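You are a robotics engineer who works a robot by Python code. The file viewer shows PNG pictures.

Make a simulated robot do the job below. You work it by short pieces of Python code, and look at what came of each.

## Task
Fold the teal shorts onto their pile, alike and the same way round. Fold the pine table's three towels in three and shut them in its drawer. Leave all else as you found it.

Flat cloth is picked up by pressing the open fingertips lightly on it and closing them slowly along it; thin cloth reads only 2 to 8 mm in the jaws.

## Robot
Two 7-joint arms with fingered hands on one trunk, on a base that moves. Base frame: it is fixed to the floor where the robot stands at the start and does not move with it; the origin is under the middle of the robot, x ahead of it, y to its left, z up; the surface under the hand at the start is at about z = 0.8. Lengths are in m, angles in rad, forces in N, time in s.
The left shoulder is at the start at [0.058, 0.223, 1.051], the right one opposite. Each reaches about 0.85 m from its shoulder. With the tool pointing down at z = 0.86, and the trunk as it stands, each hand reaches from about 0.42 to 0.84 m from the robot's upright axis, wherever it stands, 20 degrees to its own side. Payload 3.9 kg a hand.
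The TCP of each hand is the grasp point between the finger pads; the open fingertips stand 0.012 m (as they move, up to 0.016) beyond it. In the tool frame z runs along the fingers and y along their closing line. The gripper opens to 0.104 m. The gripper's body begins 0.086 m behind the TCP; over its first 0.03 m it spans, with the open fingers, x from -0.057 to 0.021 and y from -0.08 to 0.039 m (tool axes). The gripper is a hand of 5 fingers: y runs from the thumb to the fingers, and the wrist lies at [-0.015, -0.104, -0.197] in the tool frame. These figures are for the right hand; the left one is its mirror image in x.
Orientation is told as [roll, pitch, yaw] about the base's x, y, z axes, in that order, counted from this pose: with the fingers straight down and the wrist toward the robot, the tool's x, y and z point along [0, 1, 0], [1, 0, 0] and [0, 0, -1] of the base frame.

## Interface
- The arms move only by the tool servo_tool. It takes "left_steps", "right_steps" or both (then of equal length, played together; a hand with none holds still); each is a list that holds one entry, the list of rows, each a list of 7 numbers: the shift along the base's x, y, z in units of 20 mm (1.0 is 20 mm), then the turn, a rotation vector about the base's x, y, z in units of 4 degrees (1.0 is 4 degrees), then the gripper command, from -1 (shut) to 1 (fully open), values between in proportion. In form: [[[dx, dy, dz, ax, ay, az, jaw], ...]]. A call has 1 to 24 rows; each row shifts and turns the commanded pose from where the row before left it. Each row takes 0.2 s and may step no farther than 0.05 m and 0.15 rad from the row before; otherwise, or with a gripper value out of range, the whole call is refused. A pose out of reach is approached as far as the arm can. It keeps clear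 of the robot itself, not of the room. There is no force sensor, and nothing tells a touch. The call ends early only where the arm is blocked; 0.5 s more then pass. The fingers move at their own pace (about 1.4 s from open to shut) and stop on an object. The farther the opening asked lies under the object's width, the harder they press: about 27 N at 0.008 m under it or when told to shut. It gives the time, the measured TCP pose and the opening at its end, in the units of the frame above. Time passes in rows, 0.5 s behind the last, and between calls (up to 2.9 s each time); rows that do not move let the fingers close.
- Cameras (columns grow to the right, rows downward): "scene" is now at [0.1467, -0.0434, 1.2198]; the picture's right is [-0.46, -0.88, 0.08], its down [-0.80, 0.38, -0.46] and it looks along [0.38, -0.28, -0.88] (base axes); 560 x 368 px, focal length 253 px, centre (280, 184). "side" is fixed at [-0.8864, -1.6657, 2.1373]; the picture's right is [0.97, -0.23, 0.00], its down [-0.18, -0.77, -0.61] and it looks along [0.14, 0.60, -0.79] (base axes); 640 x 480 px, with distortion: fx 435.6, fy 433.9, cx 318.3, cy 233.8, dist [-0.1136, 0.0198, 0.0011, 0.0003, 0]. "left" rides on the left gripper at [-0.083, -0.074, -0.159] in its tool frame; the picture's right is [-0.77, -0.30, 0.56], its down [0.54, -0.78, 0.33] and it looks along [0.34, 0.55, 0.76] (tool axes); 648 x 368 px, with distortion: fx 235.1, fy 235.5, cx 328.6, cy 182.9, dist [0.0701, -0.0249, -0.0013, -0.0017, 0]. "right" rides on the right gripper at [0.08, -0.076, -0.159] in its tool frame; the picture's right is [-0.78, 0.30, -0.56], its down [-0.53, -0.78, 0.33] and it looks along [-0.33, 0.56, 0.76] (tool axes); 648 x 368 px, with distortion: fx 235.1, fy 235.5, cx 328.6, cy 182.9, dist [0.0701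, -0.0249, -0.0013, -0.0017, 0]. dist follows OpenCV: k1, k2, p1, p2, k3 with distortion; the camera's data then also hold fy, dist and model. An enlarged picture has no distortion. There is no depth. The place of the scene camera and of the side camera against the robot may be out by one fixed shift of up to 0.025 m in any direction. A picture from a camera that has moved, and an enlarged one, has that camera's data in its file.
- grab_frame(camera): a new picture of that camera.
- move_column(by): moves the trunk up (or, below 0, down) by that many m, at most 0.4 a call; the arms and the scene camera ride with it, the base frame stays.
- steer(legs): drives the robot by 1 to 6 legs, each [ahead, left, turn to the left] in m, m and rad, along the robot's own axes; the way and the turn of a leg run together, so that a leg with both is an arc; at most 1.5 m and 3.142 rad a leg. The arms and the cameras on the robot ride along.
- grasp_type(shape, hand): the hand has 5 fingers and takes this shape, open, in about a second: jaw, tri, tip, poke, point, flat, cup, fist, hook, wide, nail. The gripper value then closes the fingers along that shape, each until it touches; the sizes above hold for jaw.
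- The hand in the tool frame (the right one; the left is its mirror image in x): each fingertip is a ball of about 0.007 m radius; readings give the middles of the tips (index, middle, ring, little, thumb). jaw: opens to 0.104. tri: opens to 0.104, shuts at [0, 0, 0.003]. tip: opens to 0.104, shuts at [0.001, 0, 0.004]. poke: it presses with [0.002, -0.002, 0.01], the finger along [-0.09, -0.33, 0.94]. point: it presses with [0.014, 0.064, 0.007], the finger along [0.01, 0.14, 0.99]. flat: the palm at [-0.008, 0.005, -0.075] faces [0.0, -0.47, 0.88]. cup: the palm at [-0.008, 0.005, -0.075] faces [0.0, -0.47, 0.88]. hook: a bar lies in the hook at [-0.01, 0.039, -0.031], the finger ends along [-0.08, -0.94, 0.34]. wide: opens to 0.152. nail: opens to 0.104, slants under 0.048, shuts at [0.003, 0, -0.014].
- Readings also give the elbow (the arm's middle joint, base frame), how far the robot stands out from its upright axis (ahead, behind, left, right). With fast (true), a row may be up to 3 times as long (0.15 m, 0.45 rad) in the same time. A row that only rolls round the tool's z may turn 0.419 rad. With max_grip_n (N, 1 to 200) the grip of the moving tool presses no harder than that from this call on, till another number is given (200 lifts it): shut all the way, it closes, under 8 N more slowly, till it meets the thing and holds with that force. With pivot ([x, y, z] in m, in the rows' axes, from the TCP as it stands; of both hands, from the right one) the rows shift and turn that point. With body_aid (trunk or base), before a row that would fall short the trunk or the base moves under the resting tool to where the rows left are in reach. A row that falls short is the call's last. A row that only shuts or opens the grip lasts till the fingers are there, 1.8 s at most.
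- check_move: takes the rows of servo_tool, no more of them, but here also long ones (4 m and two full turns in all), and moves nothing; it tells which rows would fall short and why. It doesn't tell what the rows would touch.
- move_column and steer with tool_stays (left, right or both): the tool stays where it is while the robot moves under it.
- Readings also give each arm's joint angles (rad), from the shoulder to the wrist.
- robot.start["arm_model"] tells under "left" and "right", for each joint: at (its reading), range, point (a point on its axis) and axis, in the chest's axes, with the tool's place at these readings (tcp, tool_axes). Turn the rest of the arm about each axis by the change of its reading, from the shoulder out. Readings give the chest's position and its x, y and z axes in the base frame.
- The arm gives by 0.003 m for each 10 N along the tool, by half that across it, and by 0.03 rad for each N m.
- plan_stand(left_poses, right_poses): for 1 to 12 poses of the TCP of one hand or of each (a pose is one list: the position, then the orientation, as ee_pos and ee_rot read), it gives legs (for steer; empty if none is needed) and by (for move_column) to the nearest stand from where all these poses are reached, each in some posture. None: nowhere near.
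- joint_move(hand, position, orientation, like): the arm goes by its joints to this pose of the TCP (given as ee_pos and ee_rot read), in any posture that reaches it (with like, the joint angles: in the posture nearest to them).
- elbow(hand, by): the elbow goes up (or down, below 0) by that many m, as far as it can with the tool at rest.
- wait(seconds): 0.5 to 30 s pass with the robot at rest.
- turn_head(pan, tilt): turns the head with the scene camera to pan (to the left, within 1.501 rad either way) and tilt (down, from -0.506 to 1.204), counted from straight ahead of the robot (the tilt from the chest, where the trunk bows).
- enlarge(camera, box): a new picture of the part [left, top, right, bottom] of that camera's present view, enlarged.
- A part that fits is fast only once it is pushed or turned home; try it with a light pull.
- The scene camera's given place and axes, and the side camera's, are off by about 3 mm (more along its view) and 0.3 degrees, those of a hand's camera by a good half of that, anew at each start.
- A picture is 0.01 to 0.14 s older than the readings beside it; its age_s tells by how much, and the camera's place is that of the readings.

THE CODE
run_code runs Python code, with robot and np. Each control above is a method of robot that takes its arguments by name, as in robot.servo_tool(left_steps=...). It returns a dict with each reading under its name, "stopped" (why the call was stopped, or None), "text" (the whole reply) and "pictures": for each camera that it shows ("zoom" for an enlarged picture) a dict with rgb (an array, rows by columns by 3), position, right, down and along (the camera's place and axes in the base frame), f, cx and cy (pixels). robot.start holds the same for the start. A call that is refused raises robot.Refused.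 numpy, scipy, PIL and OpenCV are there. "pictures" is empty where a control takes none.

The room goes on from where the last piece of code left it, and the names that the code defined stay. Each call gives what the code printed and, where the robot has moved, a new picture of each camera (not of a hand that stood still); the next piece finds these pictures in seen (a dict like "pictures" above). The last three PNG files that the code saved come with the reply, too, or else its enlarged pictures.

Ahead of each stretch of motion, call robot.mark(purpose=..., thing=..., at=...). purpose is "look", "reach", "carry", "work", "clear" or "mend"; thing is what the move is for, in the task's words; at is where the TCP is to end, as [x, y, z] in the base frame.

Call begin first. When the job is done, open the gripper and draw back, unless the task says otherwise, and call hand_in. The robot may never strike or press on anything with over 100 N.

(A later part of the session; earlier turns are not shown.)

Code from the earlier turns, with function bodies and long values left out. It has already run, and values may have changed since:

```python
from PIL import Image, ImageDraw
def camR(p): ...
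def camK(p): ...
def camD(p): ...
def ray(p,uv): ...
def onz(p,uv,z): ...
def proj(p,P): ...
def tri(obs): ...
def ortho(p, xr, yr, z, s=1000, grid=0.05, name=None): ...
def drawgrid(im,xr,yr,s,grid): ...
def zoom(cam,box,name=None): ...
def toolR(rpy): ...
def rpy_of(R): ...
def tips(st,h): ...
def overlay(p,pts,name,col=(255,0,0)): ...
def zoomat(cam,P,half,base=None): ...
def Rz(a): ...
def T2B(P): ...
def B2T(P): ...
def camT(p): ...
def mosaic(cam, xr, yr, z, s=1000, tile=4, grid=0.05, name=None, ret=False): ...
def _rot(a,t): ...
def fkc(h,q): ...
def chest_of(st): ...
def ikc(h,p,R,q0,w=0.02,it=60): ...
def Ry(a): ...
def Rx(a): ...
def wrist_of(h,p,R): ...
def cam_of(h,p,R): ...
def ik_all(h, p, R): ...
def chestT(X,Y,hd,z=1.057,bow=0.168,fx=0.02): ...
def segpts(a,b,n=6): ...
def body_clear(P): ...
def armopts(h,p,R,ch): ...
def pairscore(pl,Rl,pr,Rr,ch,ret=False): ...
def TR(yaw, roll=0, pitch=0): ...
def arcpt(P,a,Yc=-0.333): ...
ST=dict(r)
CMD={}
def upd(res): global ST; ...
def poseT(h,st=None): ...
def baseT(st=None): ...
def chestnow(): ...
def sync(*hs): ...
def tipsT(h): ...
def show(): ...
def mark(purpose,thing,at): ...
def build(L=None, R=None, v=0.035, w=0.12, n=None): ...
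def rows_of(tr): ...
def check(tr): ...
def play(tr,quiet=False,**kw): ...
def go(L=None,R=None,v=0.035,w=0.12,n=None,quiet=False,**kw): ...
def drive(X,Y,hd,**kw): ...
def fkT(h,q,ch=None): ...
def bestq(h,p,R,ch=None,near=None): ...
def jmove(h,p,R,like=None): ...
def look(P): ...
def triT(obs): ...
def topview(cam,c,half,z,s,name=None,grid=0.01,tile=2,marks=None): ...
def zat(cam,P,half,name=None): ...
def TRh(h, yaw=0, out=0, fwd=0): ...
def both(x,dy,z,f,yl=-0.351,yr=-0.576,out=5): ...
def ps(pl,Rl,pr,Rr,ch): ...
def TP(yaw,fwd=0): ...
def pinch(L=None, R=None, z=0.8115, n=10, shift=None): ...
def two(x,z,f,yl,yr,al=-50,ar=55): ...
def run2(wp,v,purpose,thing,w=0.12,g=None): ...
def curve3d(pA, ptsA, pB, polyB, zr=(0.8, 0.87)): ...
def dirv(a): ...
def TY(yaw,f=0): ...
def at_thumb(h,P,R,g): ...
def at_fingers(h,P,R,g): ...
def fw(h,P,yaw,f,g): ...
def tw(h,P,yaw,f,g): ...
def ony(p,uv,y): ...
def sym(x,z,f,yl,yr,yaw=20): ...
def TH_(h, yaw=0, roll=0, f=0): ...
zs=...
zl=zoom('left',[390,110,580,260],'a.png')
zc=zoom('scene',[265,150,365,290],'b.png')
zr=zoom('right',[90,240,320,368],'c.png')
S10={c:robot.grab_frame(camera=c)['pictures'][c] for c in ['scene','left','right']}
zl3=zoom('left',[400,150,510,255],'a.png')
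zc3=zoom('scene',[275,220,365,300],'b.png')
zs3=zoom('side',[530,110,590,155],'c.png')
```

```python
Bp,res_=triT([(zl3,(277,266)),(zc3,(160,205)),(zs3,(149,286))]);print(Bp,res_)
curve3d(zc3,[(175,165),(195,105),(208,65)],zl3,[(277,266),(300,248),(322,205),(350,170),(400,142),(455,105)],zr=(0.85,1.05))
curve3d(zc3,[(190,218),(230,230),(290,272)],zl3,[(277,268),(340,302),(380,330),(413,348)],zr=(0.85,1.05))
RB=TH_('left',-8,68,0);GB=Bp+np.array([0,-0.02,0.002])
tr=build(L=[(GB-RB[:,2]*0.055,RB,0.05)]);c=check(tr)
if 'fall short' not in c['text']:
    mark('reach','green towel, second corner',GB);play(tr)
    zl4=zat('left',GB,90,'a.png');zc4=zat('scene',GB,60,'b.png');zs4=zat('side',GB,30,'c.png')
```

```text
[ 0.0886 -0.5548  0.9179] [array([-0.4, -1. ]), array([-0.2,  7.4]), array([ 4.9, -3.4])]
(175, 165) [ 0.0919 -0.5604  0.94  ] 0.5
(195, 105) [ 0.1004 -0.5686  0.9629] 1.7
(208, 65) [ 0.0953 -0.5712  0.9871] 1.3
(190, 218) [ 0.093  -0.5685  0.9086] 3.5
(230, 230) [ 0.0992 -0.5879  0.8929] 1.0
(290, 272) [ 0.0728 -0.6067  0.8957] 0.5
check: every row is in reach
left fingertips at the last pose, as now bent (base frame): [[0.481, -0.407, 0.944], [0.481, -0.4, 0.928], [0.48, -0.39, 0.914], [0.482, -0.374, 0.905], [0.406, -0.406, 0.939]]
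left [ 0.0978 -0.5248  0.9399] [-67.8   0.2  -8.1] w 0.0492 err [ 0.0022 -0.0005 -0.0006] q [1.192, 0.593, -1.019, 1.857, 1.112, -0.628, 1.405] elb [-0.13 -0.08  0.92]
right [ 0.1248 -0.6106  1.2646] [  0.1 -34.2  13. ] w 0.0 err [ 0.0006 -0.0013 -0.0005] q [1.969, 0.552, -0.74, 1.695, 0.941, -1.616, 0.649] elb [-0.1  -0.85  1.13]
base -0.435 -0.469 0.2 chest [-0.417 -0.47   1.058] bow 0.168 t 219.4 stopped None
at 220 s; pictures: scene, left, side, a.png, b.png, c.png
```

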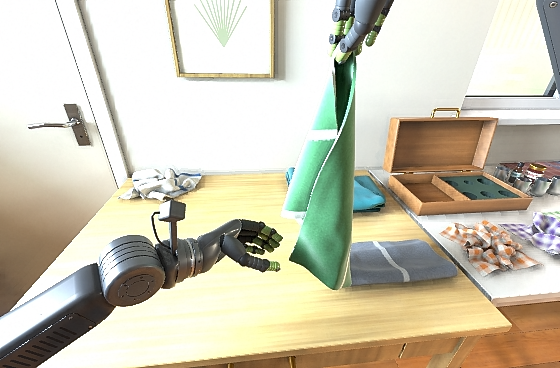

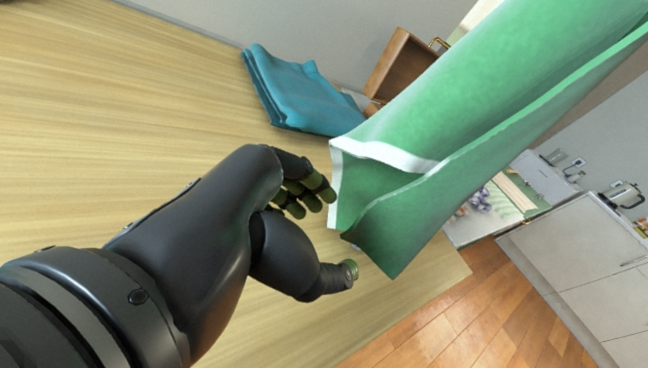

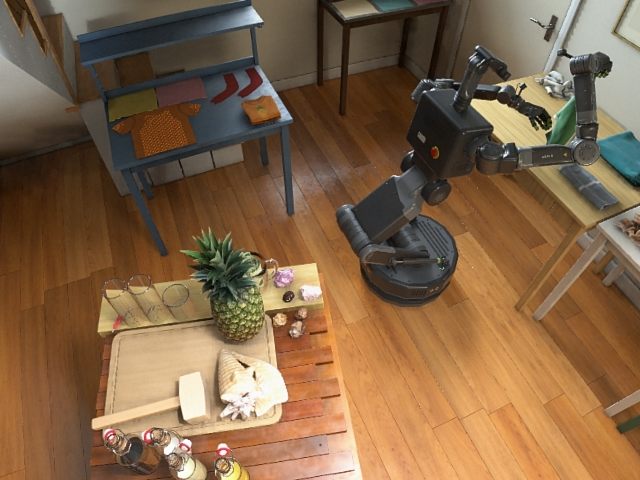

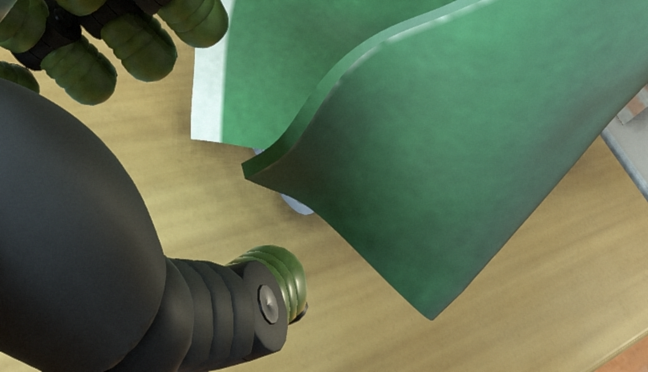

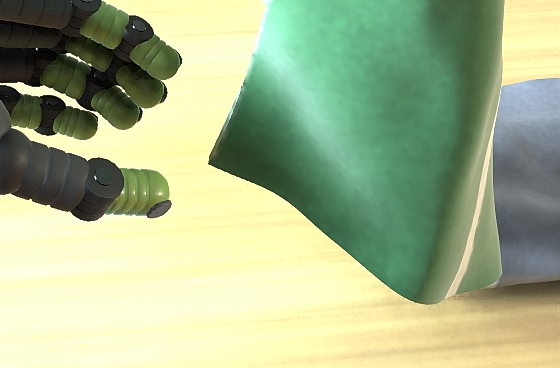

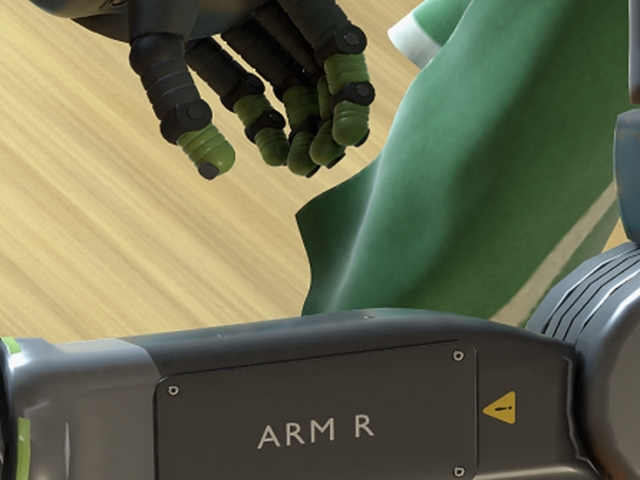

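```python
Bp,res_=triT([(zl4,(243,172)),(zc4,(210,163)),(zs4,(296,215))]);print(Bp,res_)
GB=Bp+np.array([0.003,-0.019,0.005])
go(L=[(GB,RB,0.045),(GB,RB,0.0)],v=0.014,quiet=True,max_grip_n=20);go(L=[(None,)],n=1)
zl4=zat('left',GB,80,'a.png')
tr=build(L=[([0.08,-0.42,0.99],TH_('left',-5,60,0)),([0.2,-0.20,1.11],TH_('left',-5,42,8))],R=[([0.15,-0.585,1.22],TY(-8,28)),([0.2,-0.53,1.11],TY(-35,15))],v=0.022)
c=check(tr)
if 'fall short' not in c['text']:
    mark('work','green towel',[0.2,-0.2,1.11]);play(tr);look([0.2,-0.38,0.92])
    zs=zoom('side',[490,40,620,170],'b.png')
```

```text
[ 0.099  -0.5483  0.9201] [array([-1.4, -1.7]), array([1.2, 7.4]), array([ 4.4, -4.2])]
left [ 0.1039 -0.5679  0.9247] [-67.8   0.2  -8.1] w 0.0 err [ 0.0019 -0.0006 -0.0004] q [1.173, 0.463, -1.038, 1.782, 0.99, -0.635, 1.452] elb [-0.12 -0.12  0.9 ]
right [ 0.1248 -0.6109  1.2645] [  0.1 -34.2  13. ] w 0.0 err [ 0.0006 -0.0015 -0.0006] q [1.969, 0.552, -0.74, 1.695, 0.941, -1.616, 0.649] elb [-0.1  -0.85  1.13]
base -0.435 -0.469 0.2 chest [-0.417 -0.47   1.058] bow 0.168 t 224.4 stopped None
check: every row is in reach
left fingertips at the last pose, as now bent (base frame): [[0.494, -0.073, 1.111], [0.492, -0.058, 1.099], [0.487, -0.044, 1.09], [0.485, -0.025, 1.09], [0.483, -0.068, 1.105]]
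right fingertips at the last pose, as now bent (base frame): [[0.551, -0.385, 1.106], [0.543, -0.402, 1.105], [0.535, -0.413, 1.109], [0.527, -0.427, 1.122], [0.539, -0.388, 1.103]]
left [ 0.2022 -0.1994  1.109 ] [-42.3  -5.7   0.4] w 0.0 err [ 0.0022  0.0006 -0.001 ] q [1.691, 0.867, -0.831, 1.271, 1.628, -1.264, 0.59] elb [-0.16 -0.01  1.06]
right [ 0.2006 -0.5296  1.1091] [ -0.1 -15.  -34.9] w 0.0 err [ 0.0006  0.0004 -0.0009] q [2.051, 0.089, -1.314, 1.15, 0.777, -1.937, 1.367] elb [-0.07 -0.7   1.16]
base -0.435 -0.469 0.2 chest [-0.417 -0.468  1.058] bow 0.167 t 229.6 stopped None
at 231 s; pictures: scene, right, left, side, a.png, b.png
```

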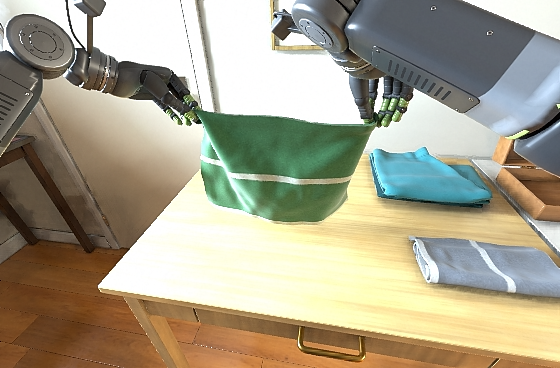

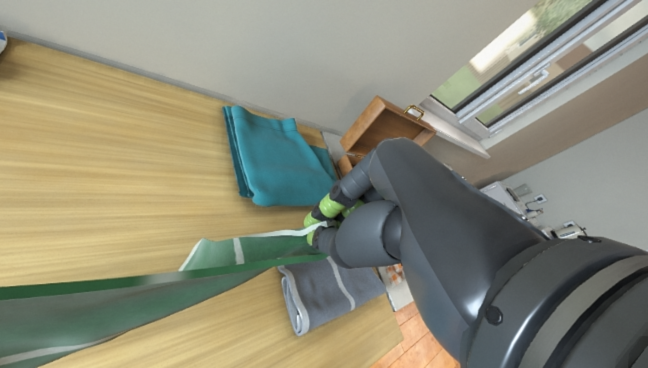

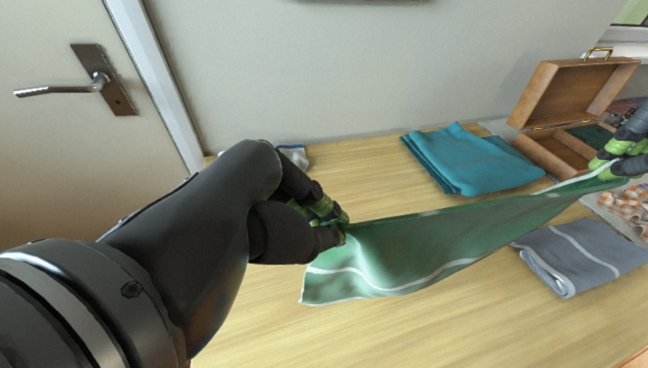

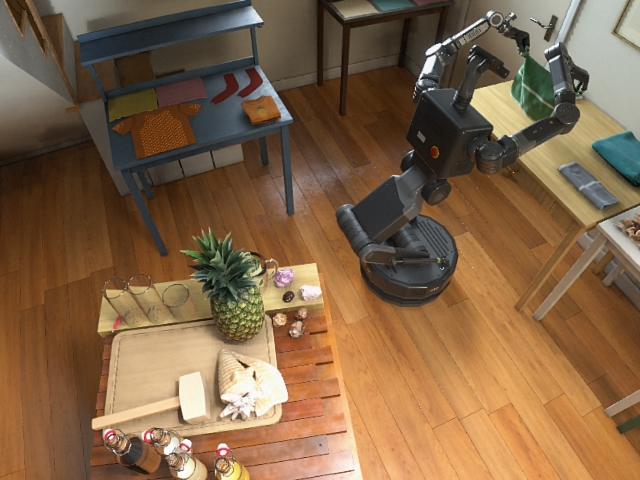

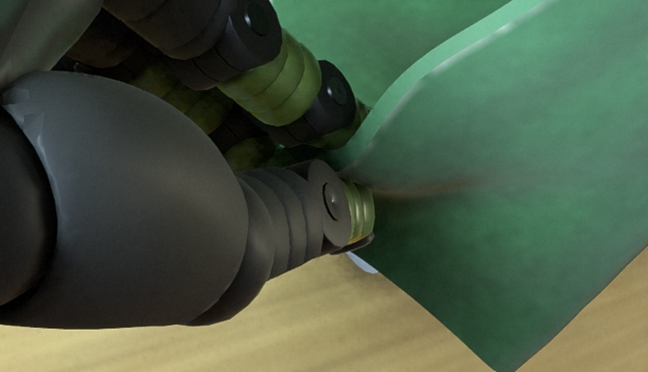

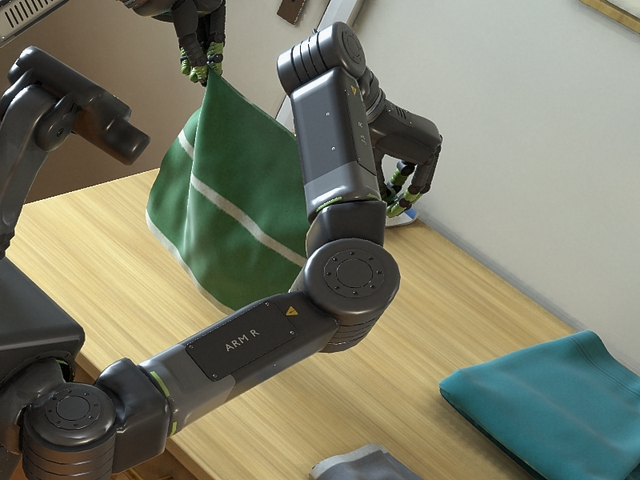

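```python
def lr(x,z,fl,fr): return ([x,-0.172,z],TH_('left',-5,38,fl)),([x,-0.513,z],TY(-25,fr))
wp=[lr(0.305,1.085,15,25),lr(0.27,1.04,18,25),lr(0.15,0.93,22,28),lr(0.045,0.836,25,32)]
run2(wp,[0.022,0.014,0.02,0.018],'work','green towel')
look([0.18,-0.38,0.8])
mosaic('scene',(-0.05,0.42),(-0.68,-0.05),0.805,s=1600,name='a.png',tile=3);
```

```text
check: every row is in reach
left fingertips at the last pose, as now bent (base frame): [[0.337, -0.071, 0.839], [0.335, -0.056, 0.826], [0.33, -0.043, 0.817], [0.324, -0.025, 0.818], [0.327, -0.068, 0.829]]
right fingertips at the last pose, as now bent (base frame): [[0.395, -0.395, 0.833], [0.391, -0.413, 0.832], [0.383, -0.425, 0.835], [0.375, -0.44, 0.847], [0.386, -0.4, 0.828]]
left [ 0.0472 -0.1716  0.8361] [-40.6 -19.4  11.2] w 0.0 err [0.0022 0.0004 0.0001] q [0.541, 1.581, -0.808, 2.145, -0.12, -0.199, 2.251] elb [-0.36  0.08  1.05]
right [ 0.0454 -0.5126  0.8373] [  0.  -32.1 -25.2] w 0.0 err [0.0004 0.0004 0.0013] q [1.906, 0.066, -2.072, 2.049, 0.724, -2.012, 2.433] elb [-0.06 -0.7   1.1 ]
base -0.435 -0.469 0.2 chest [-0.419 -0.468  1.059] bow 0.165 t 239.8 stopped None
at 241 s; pictures: scene, right, left, side, a.png
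```

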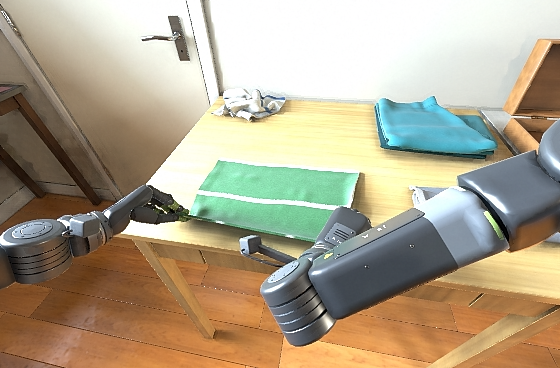

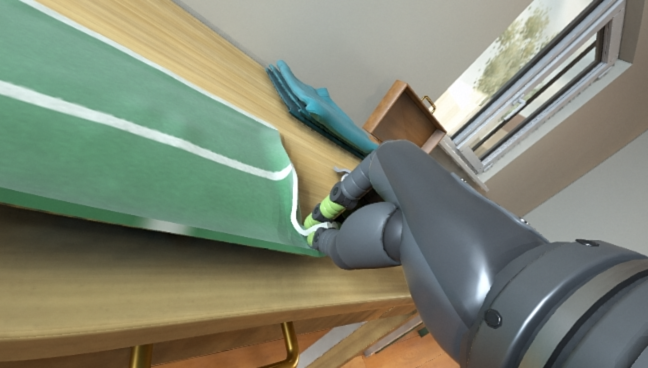

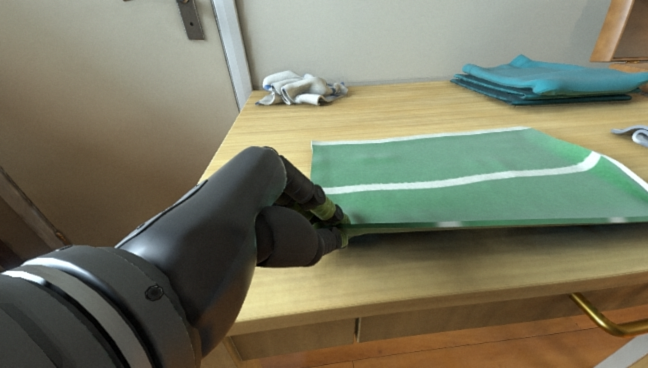

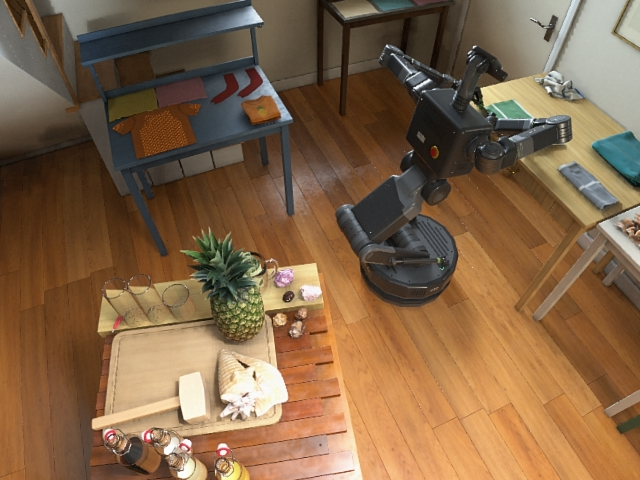

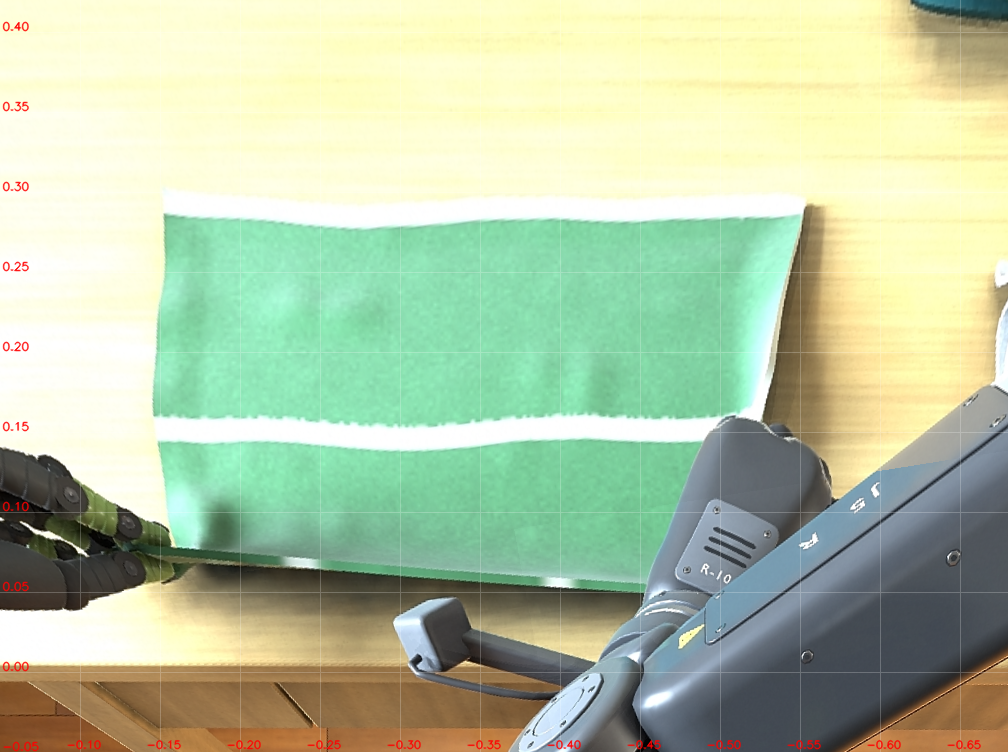

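```python
pl,Rl,_=CMD['left'];pr,Rr,_=CMD['right']
tr=build(L=[(pl+[0,0,0.004],Rl,0.035),(pl-Rl[:,2]*0.045+[0,0,0.01],Rl,0.045),([0.02,-0.22,0.93],TY(-35,15),0.03)],
         R=[(pr+[0.004,0,0.006],TY(-22,30),0.035),(pr-Rr[:,2]*0.05+[0,0,0.01],TY(-12,28),0.045),([0.12,-0.62,0.93],TY(25,15),0.03)],v=[0.01,0.018,0.03])
c=check(tr)
if 'fall short' not in c['text']:
    mark('clear','green towel',[0.12,-0.62,0.93]);play(tr)
    mosaic('scene',(-0.05,0.42),(-0.68,-0.05),0.805,s=1600,name='a.png',tile=3);
```

```text
check: every row is in reach
left fingertips at the last pose, as now bent (base frame): [[0.316, -0.125, 0.926], [0.324, -0.107, 0.926], [0.327, -0.091, 0.928], [0.331, -0.077, 0.941], [0.311, -0.113, 0.924]]
right fingertips at the last pose, as now bent (base frame): [[0.481, -0.485, 0.926], [0.493, -0.5, 0.925], [0.499, -0.514, 0.929], [0.507, -0.527, 0.942], [0.48, -0.496, 0.924]]
left [ 0.0223 -0.22    0.9292] [ -0.3 -14.9 -34.7] w 0.0304 err [ 0.0023 -0.     -0.0008] q [-0.031, 2.309, -0.042, 2.225, -0.298, 0.061, 2.334] elb [-0.32 -0.    1.26]
right [ 0.1206 -0.6201  0.929 ] [ -0.2 -15.   25. ] w 0.0307 err [ 0.0006 -0.0001 -0.001 ] q [2.309, 0.883, -2.14, 2.018, 1.077, -0.656, 1.026] elb [-0.19 -0.94  1.16]
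base -0.435 -0.469 0.2 chest [-0.418 -0.47   1.057] bow 0.168 t 244.6 stopped None
at 245 s; pictures: scene, right, left, side, a.png
```

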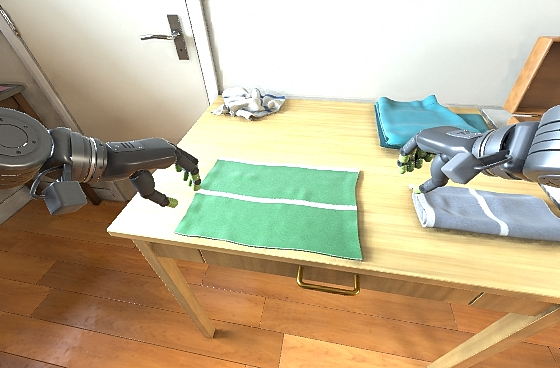

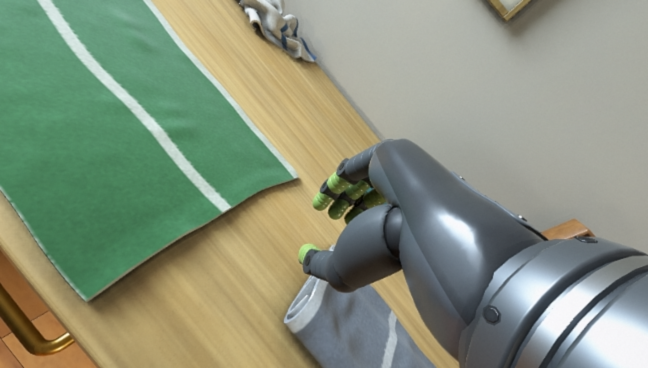

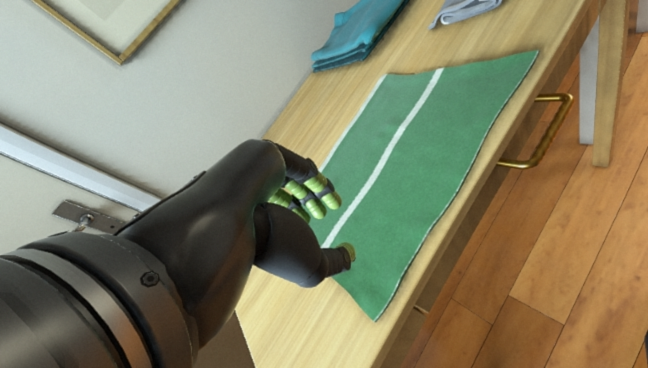

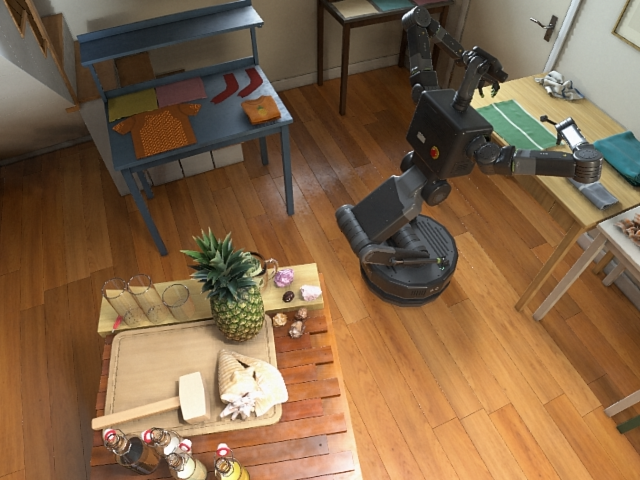

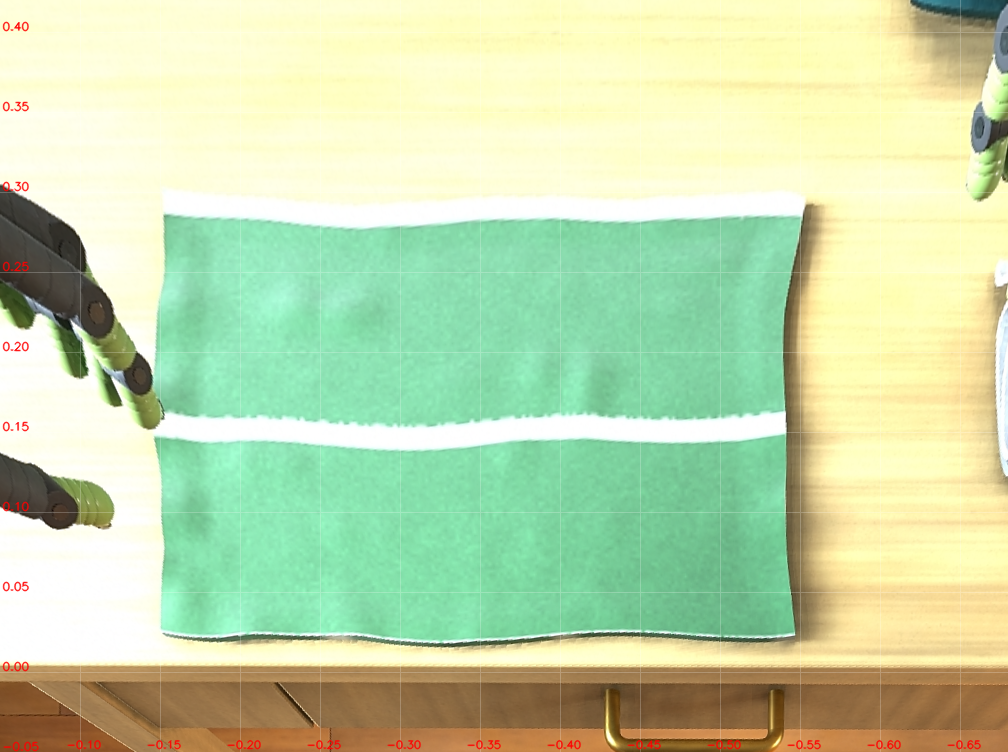

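```python
def turn_path(p0,q0,p1,ang,bulge,n=14):
    out=[]
    for s in np.linspace(0,1,n+1):
        a=np.radians(ang)*s;k=np.sin(s*np.pi/2)
        p=np.array(p0)+(np.array(p1)-np.array(p0))*k+np.array(bulge)*np.sin(np.pi*s)
        out.append((p,p+Rz(a)[:2,:2]@(np.array(q0)-np.array(p0)),s))
    return out
TPth=turn_path([0.052,-0.36],[0.25,-0.508],[0.153,-0.345],-90,[0,0.03])
ZT=0.8095
Lw=[tw('left',[p[0],p[1],ZT],0-45*s,15,0.04) for p,q,s in TPth];Rw=[tw('right',[q[0],q[1],ZT],60-40*s,15,0.04) for p,q,s in TPth]
ch=chestnow();print([ps(a[0],a[1],b[0],b[1],ch) for a,b in list(zip(Lw,Rw))[::3]],TPth[-1])
up=np.array([0,0,0.05])
ql=bestq('left',Lw[0][0]+up,Lw[0][1],near=np.array([1.5,0.5,-1.2,2.0,0.8,-1.3,1.2]));qr=bestq('right',Rw[0][0]+up,Rw[0][1],near=np.array([1.5,0.5,-1.2,1.0,1.3,-1.1,0]));print(ql,qr)
for h,qg in (('left',ql),('right',qr)):
    q0=np.array(ST[h+'_joint angles'])
    for s in np.linspace(0,1,6):
        p,R,pts=fkT(h,q0+(qg-q0)*s);print(h,round(s,2),p,pts[3].round(2),pts[5].round(2),np.degrees(rpy_of(R)).round())
```

```text
[(0.34, 2.17, 0.87), (0.44, 2.08, 1.2), (0.49, 1.95, 1.54), (0.5, 1.81, 1.86), (0.37, 1.7, 2.15)] (array([ 0.153, -0.345]), array([ 0.005, -0.543]), np.float64(1.0))
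[ 1.4169  0.6901 -1.2775  2.1992  0.518  -1.6112  1.3338] [ 1.5057  0.2704 -1.0767  0.9053  1.6055 -0.9723 -0.6194]
left 0.0 [ 0.0215 -0.2181  0.9301] [-0.32 -0.    1.26] [-0.09 -0.12  1.09] [ -0. -15. -35.]
left 0.2 [ 0.0717 -0.1356  0.9746] [-0.37  0.06  1.18] [-0.12 -0.07  1.07] [ -7. -37.  -9.]
left 0.4 [ 0.0966 -0.0928  0.9554] [-0.37  0.08  1.07] [-0.12 -0.07  1.02] [-23. -40.  19.]
left 0.6 [ 0.1173 -0.1372  0.9041] [-0.31  0.07  0.99] [-0.09 -0.13  0.99] [-28. -31.  29.]
left 0.8 [ 0.1171 -0.2496  0.8712] [-0.22  0.02  0.95] [-0.06 -0.23  1.  ] [-19. -21.  20.]
left 1.0 [ 0.0781 -0.3581  0.8694] [-0.13 -0.05  0.97] [-0.07 -0.34  1.03] [ -0. -15.   0.]
right 0.0 [ 0.1195 -0.6186  0.9308] [-0.19 -0.93  1.16] [-0.01 -0.7   1.09] [ -0. -15.  25.]
right 0.2 [ 0.1739 -0.5958  0.948 ] [-0.15 -0.9   1.15] [ 0.04 -0.67  1.11] [ -9. -15.  33.]
right 0.4 [ 0.2148 -0.5656  0.9556] [-0.11 -0.87  1.12] [ 0.09 -0.64  1.12] [-12. -13.  41.]
right 0.6 [ 0.2434 -0.5357  0.9477] [-0.09 -0.83  1.08] [ 0.13 -0.62  1.12] [-12. -12.  48.]
right 0.8 [ 0.2602 -0.5091  0.9197] [-0.07 -0.8   1.03] [ 0.17 -0.62  1.09] [ -7. -12.  54.]
right 1.0 [ 0.2632 -0.4849  0.8697] [-0.07 -0.76  0.99] [ 0.2  -0.62  1.03] [ -0. -15.  60.]
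at 245 s; pictures: none, as the robot has not moved
```

```python
mark('reach','green towel',Rw[0][0])
jmove('right',Rw[0][0]+up,Rw[0][1],qr)
mark('reach','green towel',Lw[0][0])
jmove('left',Lw[0][0]+up,Lw[0][1],ql)
go(L=[(Lw[0][0]+[0,0,0.014],None,0.04),Lw[0]],R=[(Rw[0][0]+[0,0,0.014],None,0.04),Rw[0]],v=[0.018,0.007])
print(tipsT('left')[4],tipsT('right')[4])
tr=build(L=Lw[1:],R=Rw[1:],v=0.018);c=check(tr)
if 'fall short' not in c['text']:
    mark('work','green towel, quarter turn',Rw[-1][0]);play(tr)
    mosaic('scene',(-0.08,0.45),(-0.72,-0.15),0.805,s=1500,name='a.png',tile=3);
```

```text
left [ 0.022  -0.2192  0.9291] [ -0.3 -14.9 -34.6] w 0.0304 err [ 0.002   0.0008 -0.0009] q [-0.028, 2.309, -0.045, 2.229, -0.298, 0.059, 2.334] elb [-0.32 -0.    1.26]
right [ 0.2631 -0.4854  0.8687] [  0.1 -14.8  59.8] w 0.0307 err [ 0.0004  0.0006 -0.0002] q [1.482, 0.264, -1.018, 0.92, 1.546, -1.0, -0.604] elb [-0.07 -0.76  0.98]
base -0.435 -0.469 0.2 chest [-0.418 -0.469  1.057] bow 0.168 t 247.1 stopped None
left [ 0.078  -0.3595  0.8694] [  0.1 -14.9   0.1] w 0.0304 err [0.0005 0.0005 0.0005] q [1.386, 0.681, -1.239, 2.208, 0.506, -1.637, 1.312] elb [-0.13 -0.06  0.97]
right [ 0.2633 -0.486   0.8684] [  0.1 -14.7  59.8] w 0.0307 err [ 0.0006 -0.     -0.0005] q [1.482, 0.265, -1.021, 0.925, 1.545, -0.998, -0.6] elb [-0.07 -0.76  0.98]
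base -0.435 -0.469 0.2 chest [-0.417 -0.47   1.057] bow 0.169 t 250.9 stopped None
left [ 0.0774 -0.3598  0.821 ] [  0.  -14.8   0.1] w 0.0394 err [-0.      0.0002  0.0021] q [1.281, 0.689, -1.297, 2.182, 0.377, -1.56, 1.34] elb [-0.14 -0.05  0.94]
right [ 0.2625 -0.4864  0.8209] [  0.  -14.7  59.8] w 0.04 err [-0.0002 -0.0004  0.002 ] q [1.401, 0.25, -1.011, 0.892, 1.534, -0.944, -0.67] elb [-0.07 -0.76  0.96]
base -0.435 -0.469 0.2 chest [-0.418 -0.47   1.057] bow 0.167 t 252.4 stopped None
[ 0.0519 -0.3585  0.8113] [ 0.2499 -0.5083  0.8122]
check: every row is in reach
left fingertips at the last pose, as now bent (base frame): [[0.506, -0.25, 0.822], [0.516, -0.236, 0.822], [0.525, -0.222, 0.826], [0.532, -0.21, 0.838], [0.467, -0.215, 0.809]]
right fingertips at the last pose, as now bent (base frame): [[0.398, -0.405, 0.822], [0.407, -0.42, 0.822], [0.416, -0.434, 0.825], [0.421, -0.447, 0.838], [0.356, -0.437, 0.809]]
left [ 0.1714 -0.3616  0.8217] [ -0.1 -14.9 -44.7] w 0.0394 err [0.0004 0.0014 0.0028] q [1.466, 0.777, -1.386, 1.646, 1.293, -0.675, 0.11] elb [-0.14 -0.03  0.99]
right [ 0.03   -0.5349  0.8214] [  0.1 -15.1  20.1] w 0.0406 err [ 0.0011 -0.0006  0.0025] q [1.063, 0.679, -1.096, 2.306, 0.401, -1.426, 1.004] elb [-0.17 -0.88  0.89]
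base -0.435 -0.469 0.2 chest [-0.419 -0.47   1.057] bow 0.167 t 256.0 stopped None
at 256 s; pictures: scene, right, left, side, a.png
```

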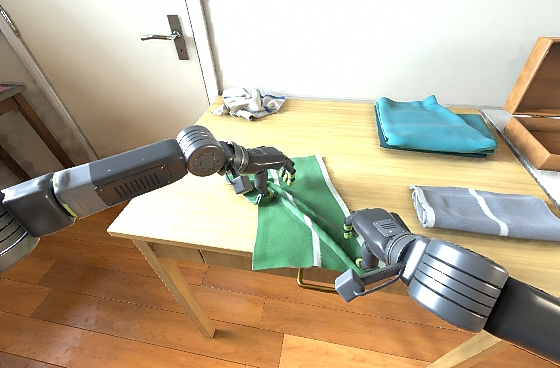

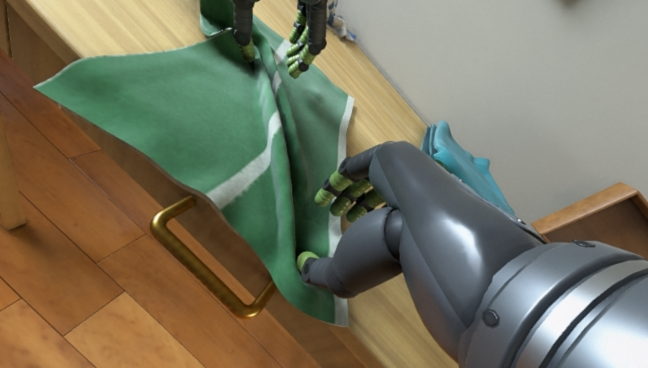

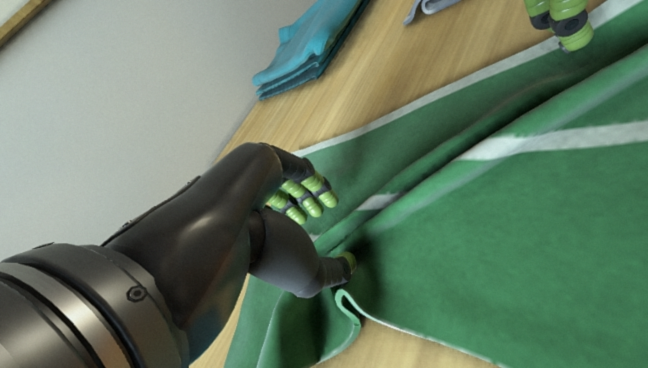

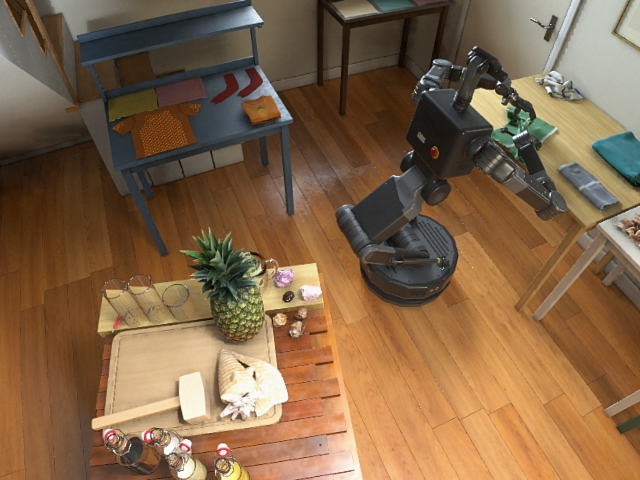

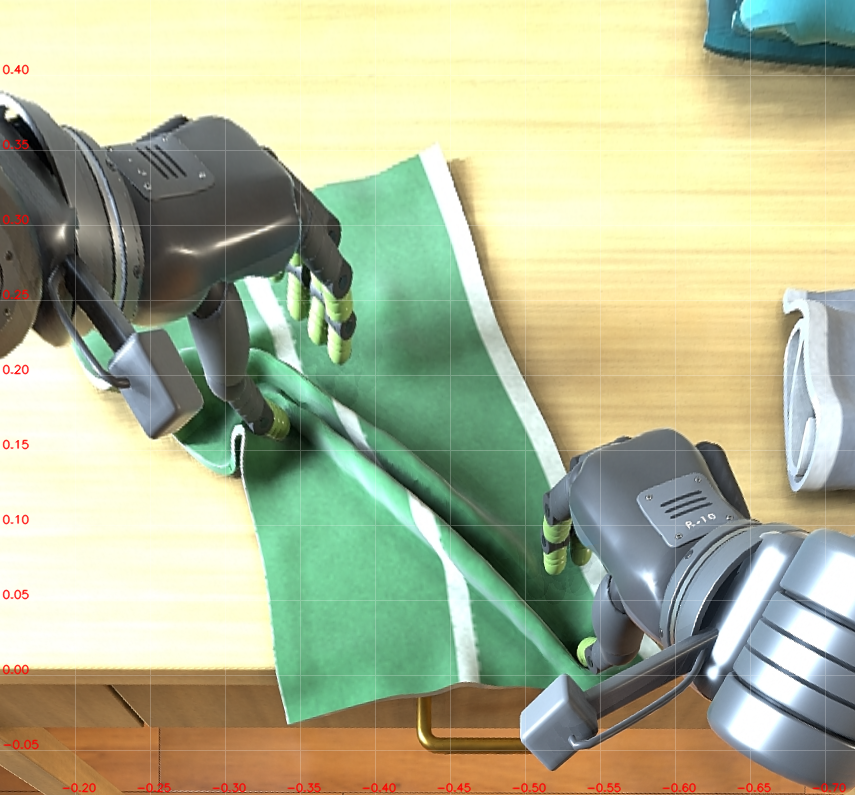

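```python
mark('reach','green towel, short edge',[-0.03,-0.56,0.79])
go(L=[(CMD['left'][0]+[-0.004,0,0.03],),([0.06,-0.34,0.88],TY(-25,30),0.06)],R=[(CMD['right'][0]+[0,0,0.03],),([0.01,-0.56,0.88],TY(20,25),0.06)],v=[0.015,0.03],quiet=True)
drive(-0.48,-0.47,0)
tr=build(L=[tw('left',[-0.06,-0.352,0.81],-18,48,0.06),tw('left',[-0.05,-0.357,0.762],-18,56,0.06)],R=[tw('right',[-0.07,-0.57,0.81],18,45,0.06),tw('right',[-0.055,-0.565,0.762],18,56,0.06)],v=0.02);c=check(tr)
if 'fall short' not in c['text']:
    play(tr)
    za=zat('right',[-0.02,-0.35,0.79],60,'a.png');zb=zat('left',[-0.02,-0.57,0.79],60,'b.png');mosaic('scene',(-0.08,0.2),(-0.68,-0.25),0.80,s=2000,name='c.png',tile=4);
```

```text
left [ 0.0162 -0.3422  0.8798] [ -0.2 -30.  -25.3] w 0.0589 err [0. 0. 0.] q [1.218, 1.063, -1.192, 2.356, 0.38, -0.927, 1.084] elb [-0.27  0.03  0.97]
right [-0.0348 -0.5618  0.8793] [  0.  -24.8  19.9] w 0.0589 err [0. 0. 0.] q [1.072, 0.812, -1.025, 2.505, 0.354, -1.419, 1.056] elb [-0.23 -0.92  0.91]
base -0.485 -0.468 -0.1 chest [-0.462 -0.47   1.057] bow 0.168 t 260.1 stopped None
check: right hand would fall short: row 1, 2, 3 (row 1: joint 4 at its end (1 is at the shoulder); short by 0.009 m and 0.087 rad; another posture of the arm reaches the last pose; with body_aid the robot looks for a place from which the rows are in reach)
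left fingertips at the last pose, as now bent (base frame): [[0.31, -0.275, 0.823], [0.312, -0.258, 0.822], [0.312, -0.241, 0.825], [0.305, -0.226, 0.834], [0.269, -0.263, 0.762]]
right fingertips at the last pose, as now bent (base frame): [[0.335, -0.443, 0.823], [0.343, -0.458, 0.823], [0.348, -0.475, 0.826], [0.347, -0.491, 0.834], [0.301, -0.468, 0.763]]
at 260 s; pictures: scene, right, left, side
```

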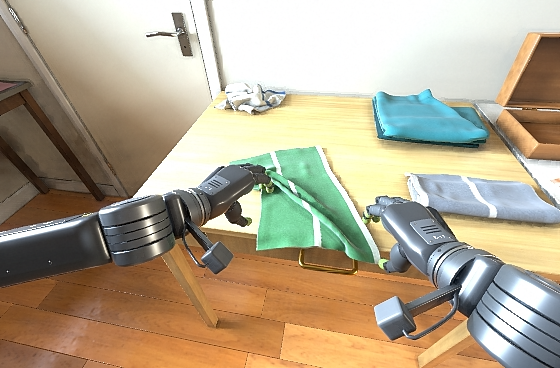

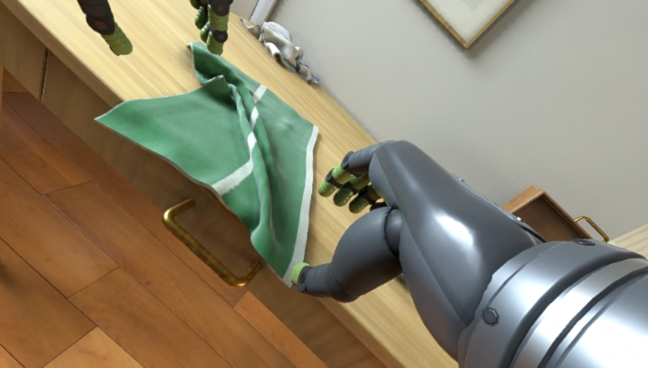

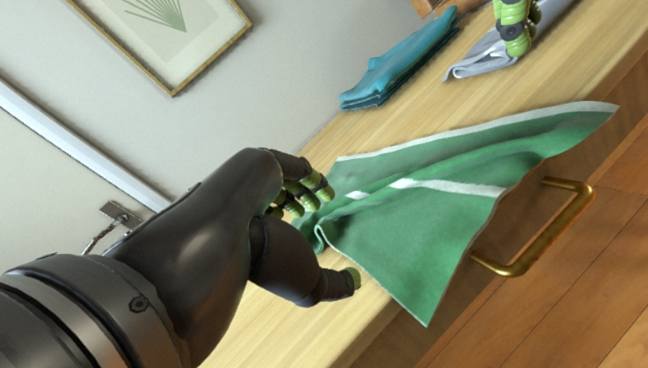

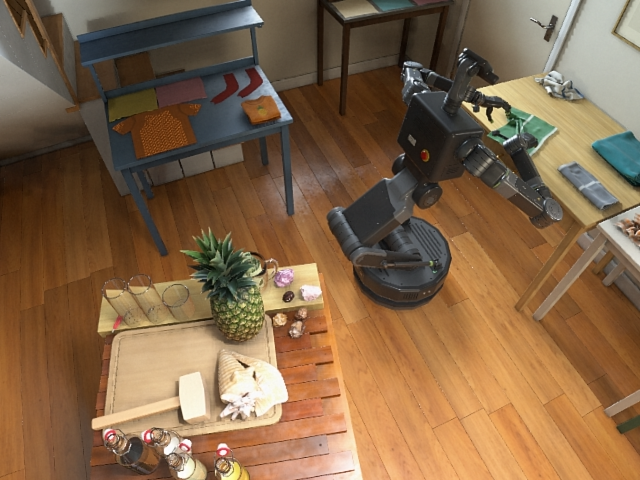

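```python
S11=dict(seen)
cA,e=triT([(S11['right'],(95,120)),(S11['left'],(426,326))]);print(cA,e)
cD,e=triT([(S11['right'],(290,287)),(S11['left'],(619,106))]);print(cD,e)
curve3d(S11['right'],[(253,243),(265,262),(240,218),(213,190),(150,148)],S11['left'],[(619,106),(585,138),(545,160),(505,192),(470,242),(447,283),(426,326)],zr=(0.76,0.83))
tr=build(L=[tw('left',[-0.048,-0.352,0.815],-20,36,0.06),tw('left',[-0.052,-0.357,0.775],-20,44,0.06),tw('left',[-0.03,-0.358,0.76],-18,56,0.06)],
         R=[tw('right',[-0.058,-0.572,0.815],20,24,0.06),tw('right',[-0.062,-0.572,0.765],20,36,0.06),tw('right',[-0.035,-0.57,0.755],18,56,0.06)],v=0.018);c=check(tr)
```

```text
[-0.0294 -0.3447  0.7908] [array([ 2. , -0.6]), array([1.5, 2. ])]
[-0.025  -0.5845  0.7965] [array([ 0.9, -0.9]), array([1.5, 0.9])]
(253, 243) [-0.0344 -0.5277  0.8145] 1.3
(265, 262) [-0.0205 -0.5496  0.7905] 4.4
(240, 218) [ 0.017  -0.4946  0.771 ] 0.1
(213, 190) [-0.0103 -0.4605  0.8035] 0.1
(150, 148) [-0.0198 -0.3925  0.7985] 0.3
check: every row is in reach
left fingertips at the last pose, as now bent (base frame): [[0.33, -0.272, 0.821], [0.332, -0.255, 0.82], [0.331, -0.238, 0.823], [0.324, -0.223, 0.832], [0.289, -0.261, 0.76]]
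right fingertips at the last pose, as now bent (base frame): [[0.356, -0.444, 0.816], [0.364, -0.459, 0.816], [0.369, -0.476, 0.818], [0.368, -0.493, 0.827], [0.321, -0.47, 0.755]]
at 260 s; pictures: scene, side
```

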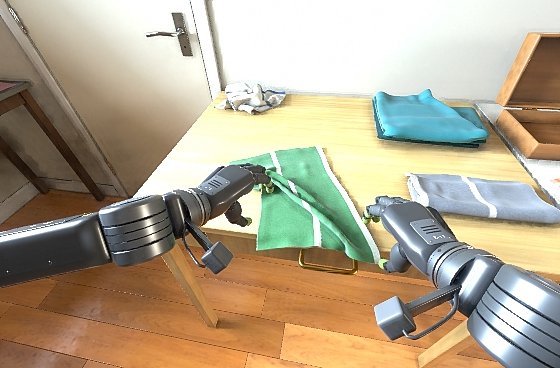

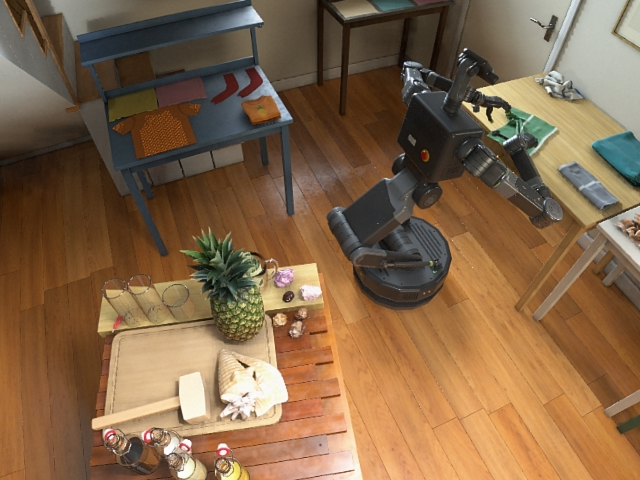

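```python
for h in tr:
    pp,rr,gg=tr[h]
    print(h)
    for p,R,g in zip(pp,rr,gg): print(p.round(3),np.degrees(rpy_of(R)).round(0),round(g,3),'thumb',(p+R@np.array([0,-(g/2+0.007),0.0025])).round(3))
show()
p=robot.grab_frame(camera='scene')['pictures']['scene'];Image.fromarray(p['rgb']).resize((1120,736)).save('a.png')
mosaic('scene',(-0.1,0.5),(-0.75,-0.15),0.803,s=1400,tile=3,name='b.png')
p=robot.grab_frame(camera='side')['pictures']['side'];zat('side',[0.2,-0.5,0.8],110,'c.png')
```

```text
left
[ 0.016 -0.342  0.88 ] [ -0. -30. -25.] 0.06 thumb [-0.012 -0.329  0.859]
[ 0.001 -0.35   0.869] [ -0. -32. -24.] 0.06 thumb [-0.026 -0.338  0.847]
[-0.011 -0.356  0.857] [ -0. -34. -22.] 0.06 thumb [-0.038 -0.345  0.834]
[-0.019 -0.361  0.844] [  0. -35. -21.] 0.06 thumb [-0.046 -0.35   0.821]
[-0.024 -0.363  0.83 ] [  0. -38. -20.] 0.06 thumb [-0.05  -0.354  0.805]
[-0.027 -0.365  0.813] [  0. -41. -20.] 0.06 thumb [-0.052 -0.356  0.787]
[-0.029 -0.366  0.802] [  0. -44. -20.] 0.06 thumb [-0.052 -0.357  0.775]
[-0.027 -0.365  0.797] [  0. -48. -19.] 0.06 thumb [-0.048 -0.358  0.768]
[-0.021 -0.365  0.793] [  0. -52. -19.] 0.06 thumb [-0.041 -0.358  0.763]
[-0.012 -0.364  0.792] [  0. -56. -18.] 0.06 thumb [-0.03  -0.358  0.76 ]
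right
[-0.035 -0.562  0.879] [  0. -25.  20.] 0.06 thumb [-0.065 -0.573  0.862]
[-0.031 -0.561  0.867] [ -0. -25.  20.] 0.06 thumb [-0.061 -0.572  0.849]
[-0.028 -0.561  0.853] [ -0. -24.  20.] 0.06 thumb [-0.059 -0.572  0.836]
[-0.027 -0.561  0.838] [ -0. -24.  20.] 0.06 thumb [-0.058 -0.572  0.821]
[-0.028 -0.561  0.821] [  0. -27.  20.] 0.06 thumb [-0.058 -0.572  0.802]
[-0.033 -0.562  0.8  ] [  0. -31.  20.] 0.06 thumb [-0.061 -0.572  0.778]
[-0.035 -0.562  0.789] [ -0. -36.  20.] 0.06 thumb [-0.062 -0.572  0.765]
[-0.033 -0.563  0.788] [ -0. -43.  19.] 0.06 thumb [-0.057 -0.571  0.761]
[-0.027 -0.564  0.787] [ -0. -49.  19.] 0.06 thumb [-0.048 -0.571  0.758]
[-0.017 -0.564  0.787] [  0. -56.  18.] 0.06 thumb [-0.035 -0.57   0.755]
left [ 0.0162 -0.3422  0.8798] [ -0.2 -30.  -25.3] w 0.0589 err [0. 0. 0.] q [1.218, 1.063, -1.192, 2.356, 0.38, -0.927, 1.084] elb [-0.27  0.03  0.97]
right [-0.0348 -0.5618  0.8793] [  0.  -24.8  19.9] w 0.0589 err [0. 0. 0.] q [1.072, 0.812, -1.025, 2.505, 0.354, -1.419, 1.056] elb [-0.23 -0.92  0.91]
base -0.485 -0.468 -0.1 chest [-0.462 -0.47   1.057] bow 0.168 t 260.1 stopped None
at 260 s; pictures: a.png, b.png, c.png
```

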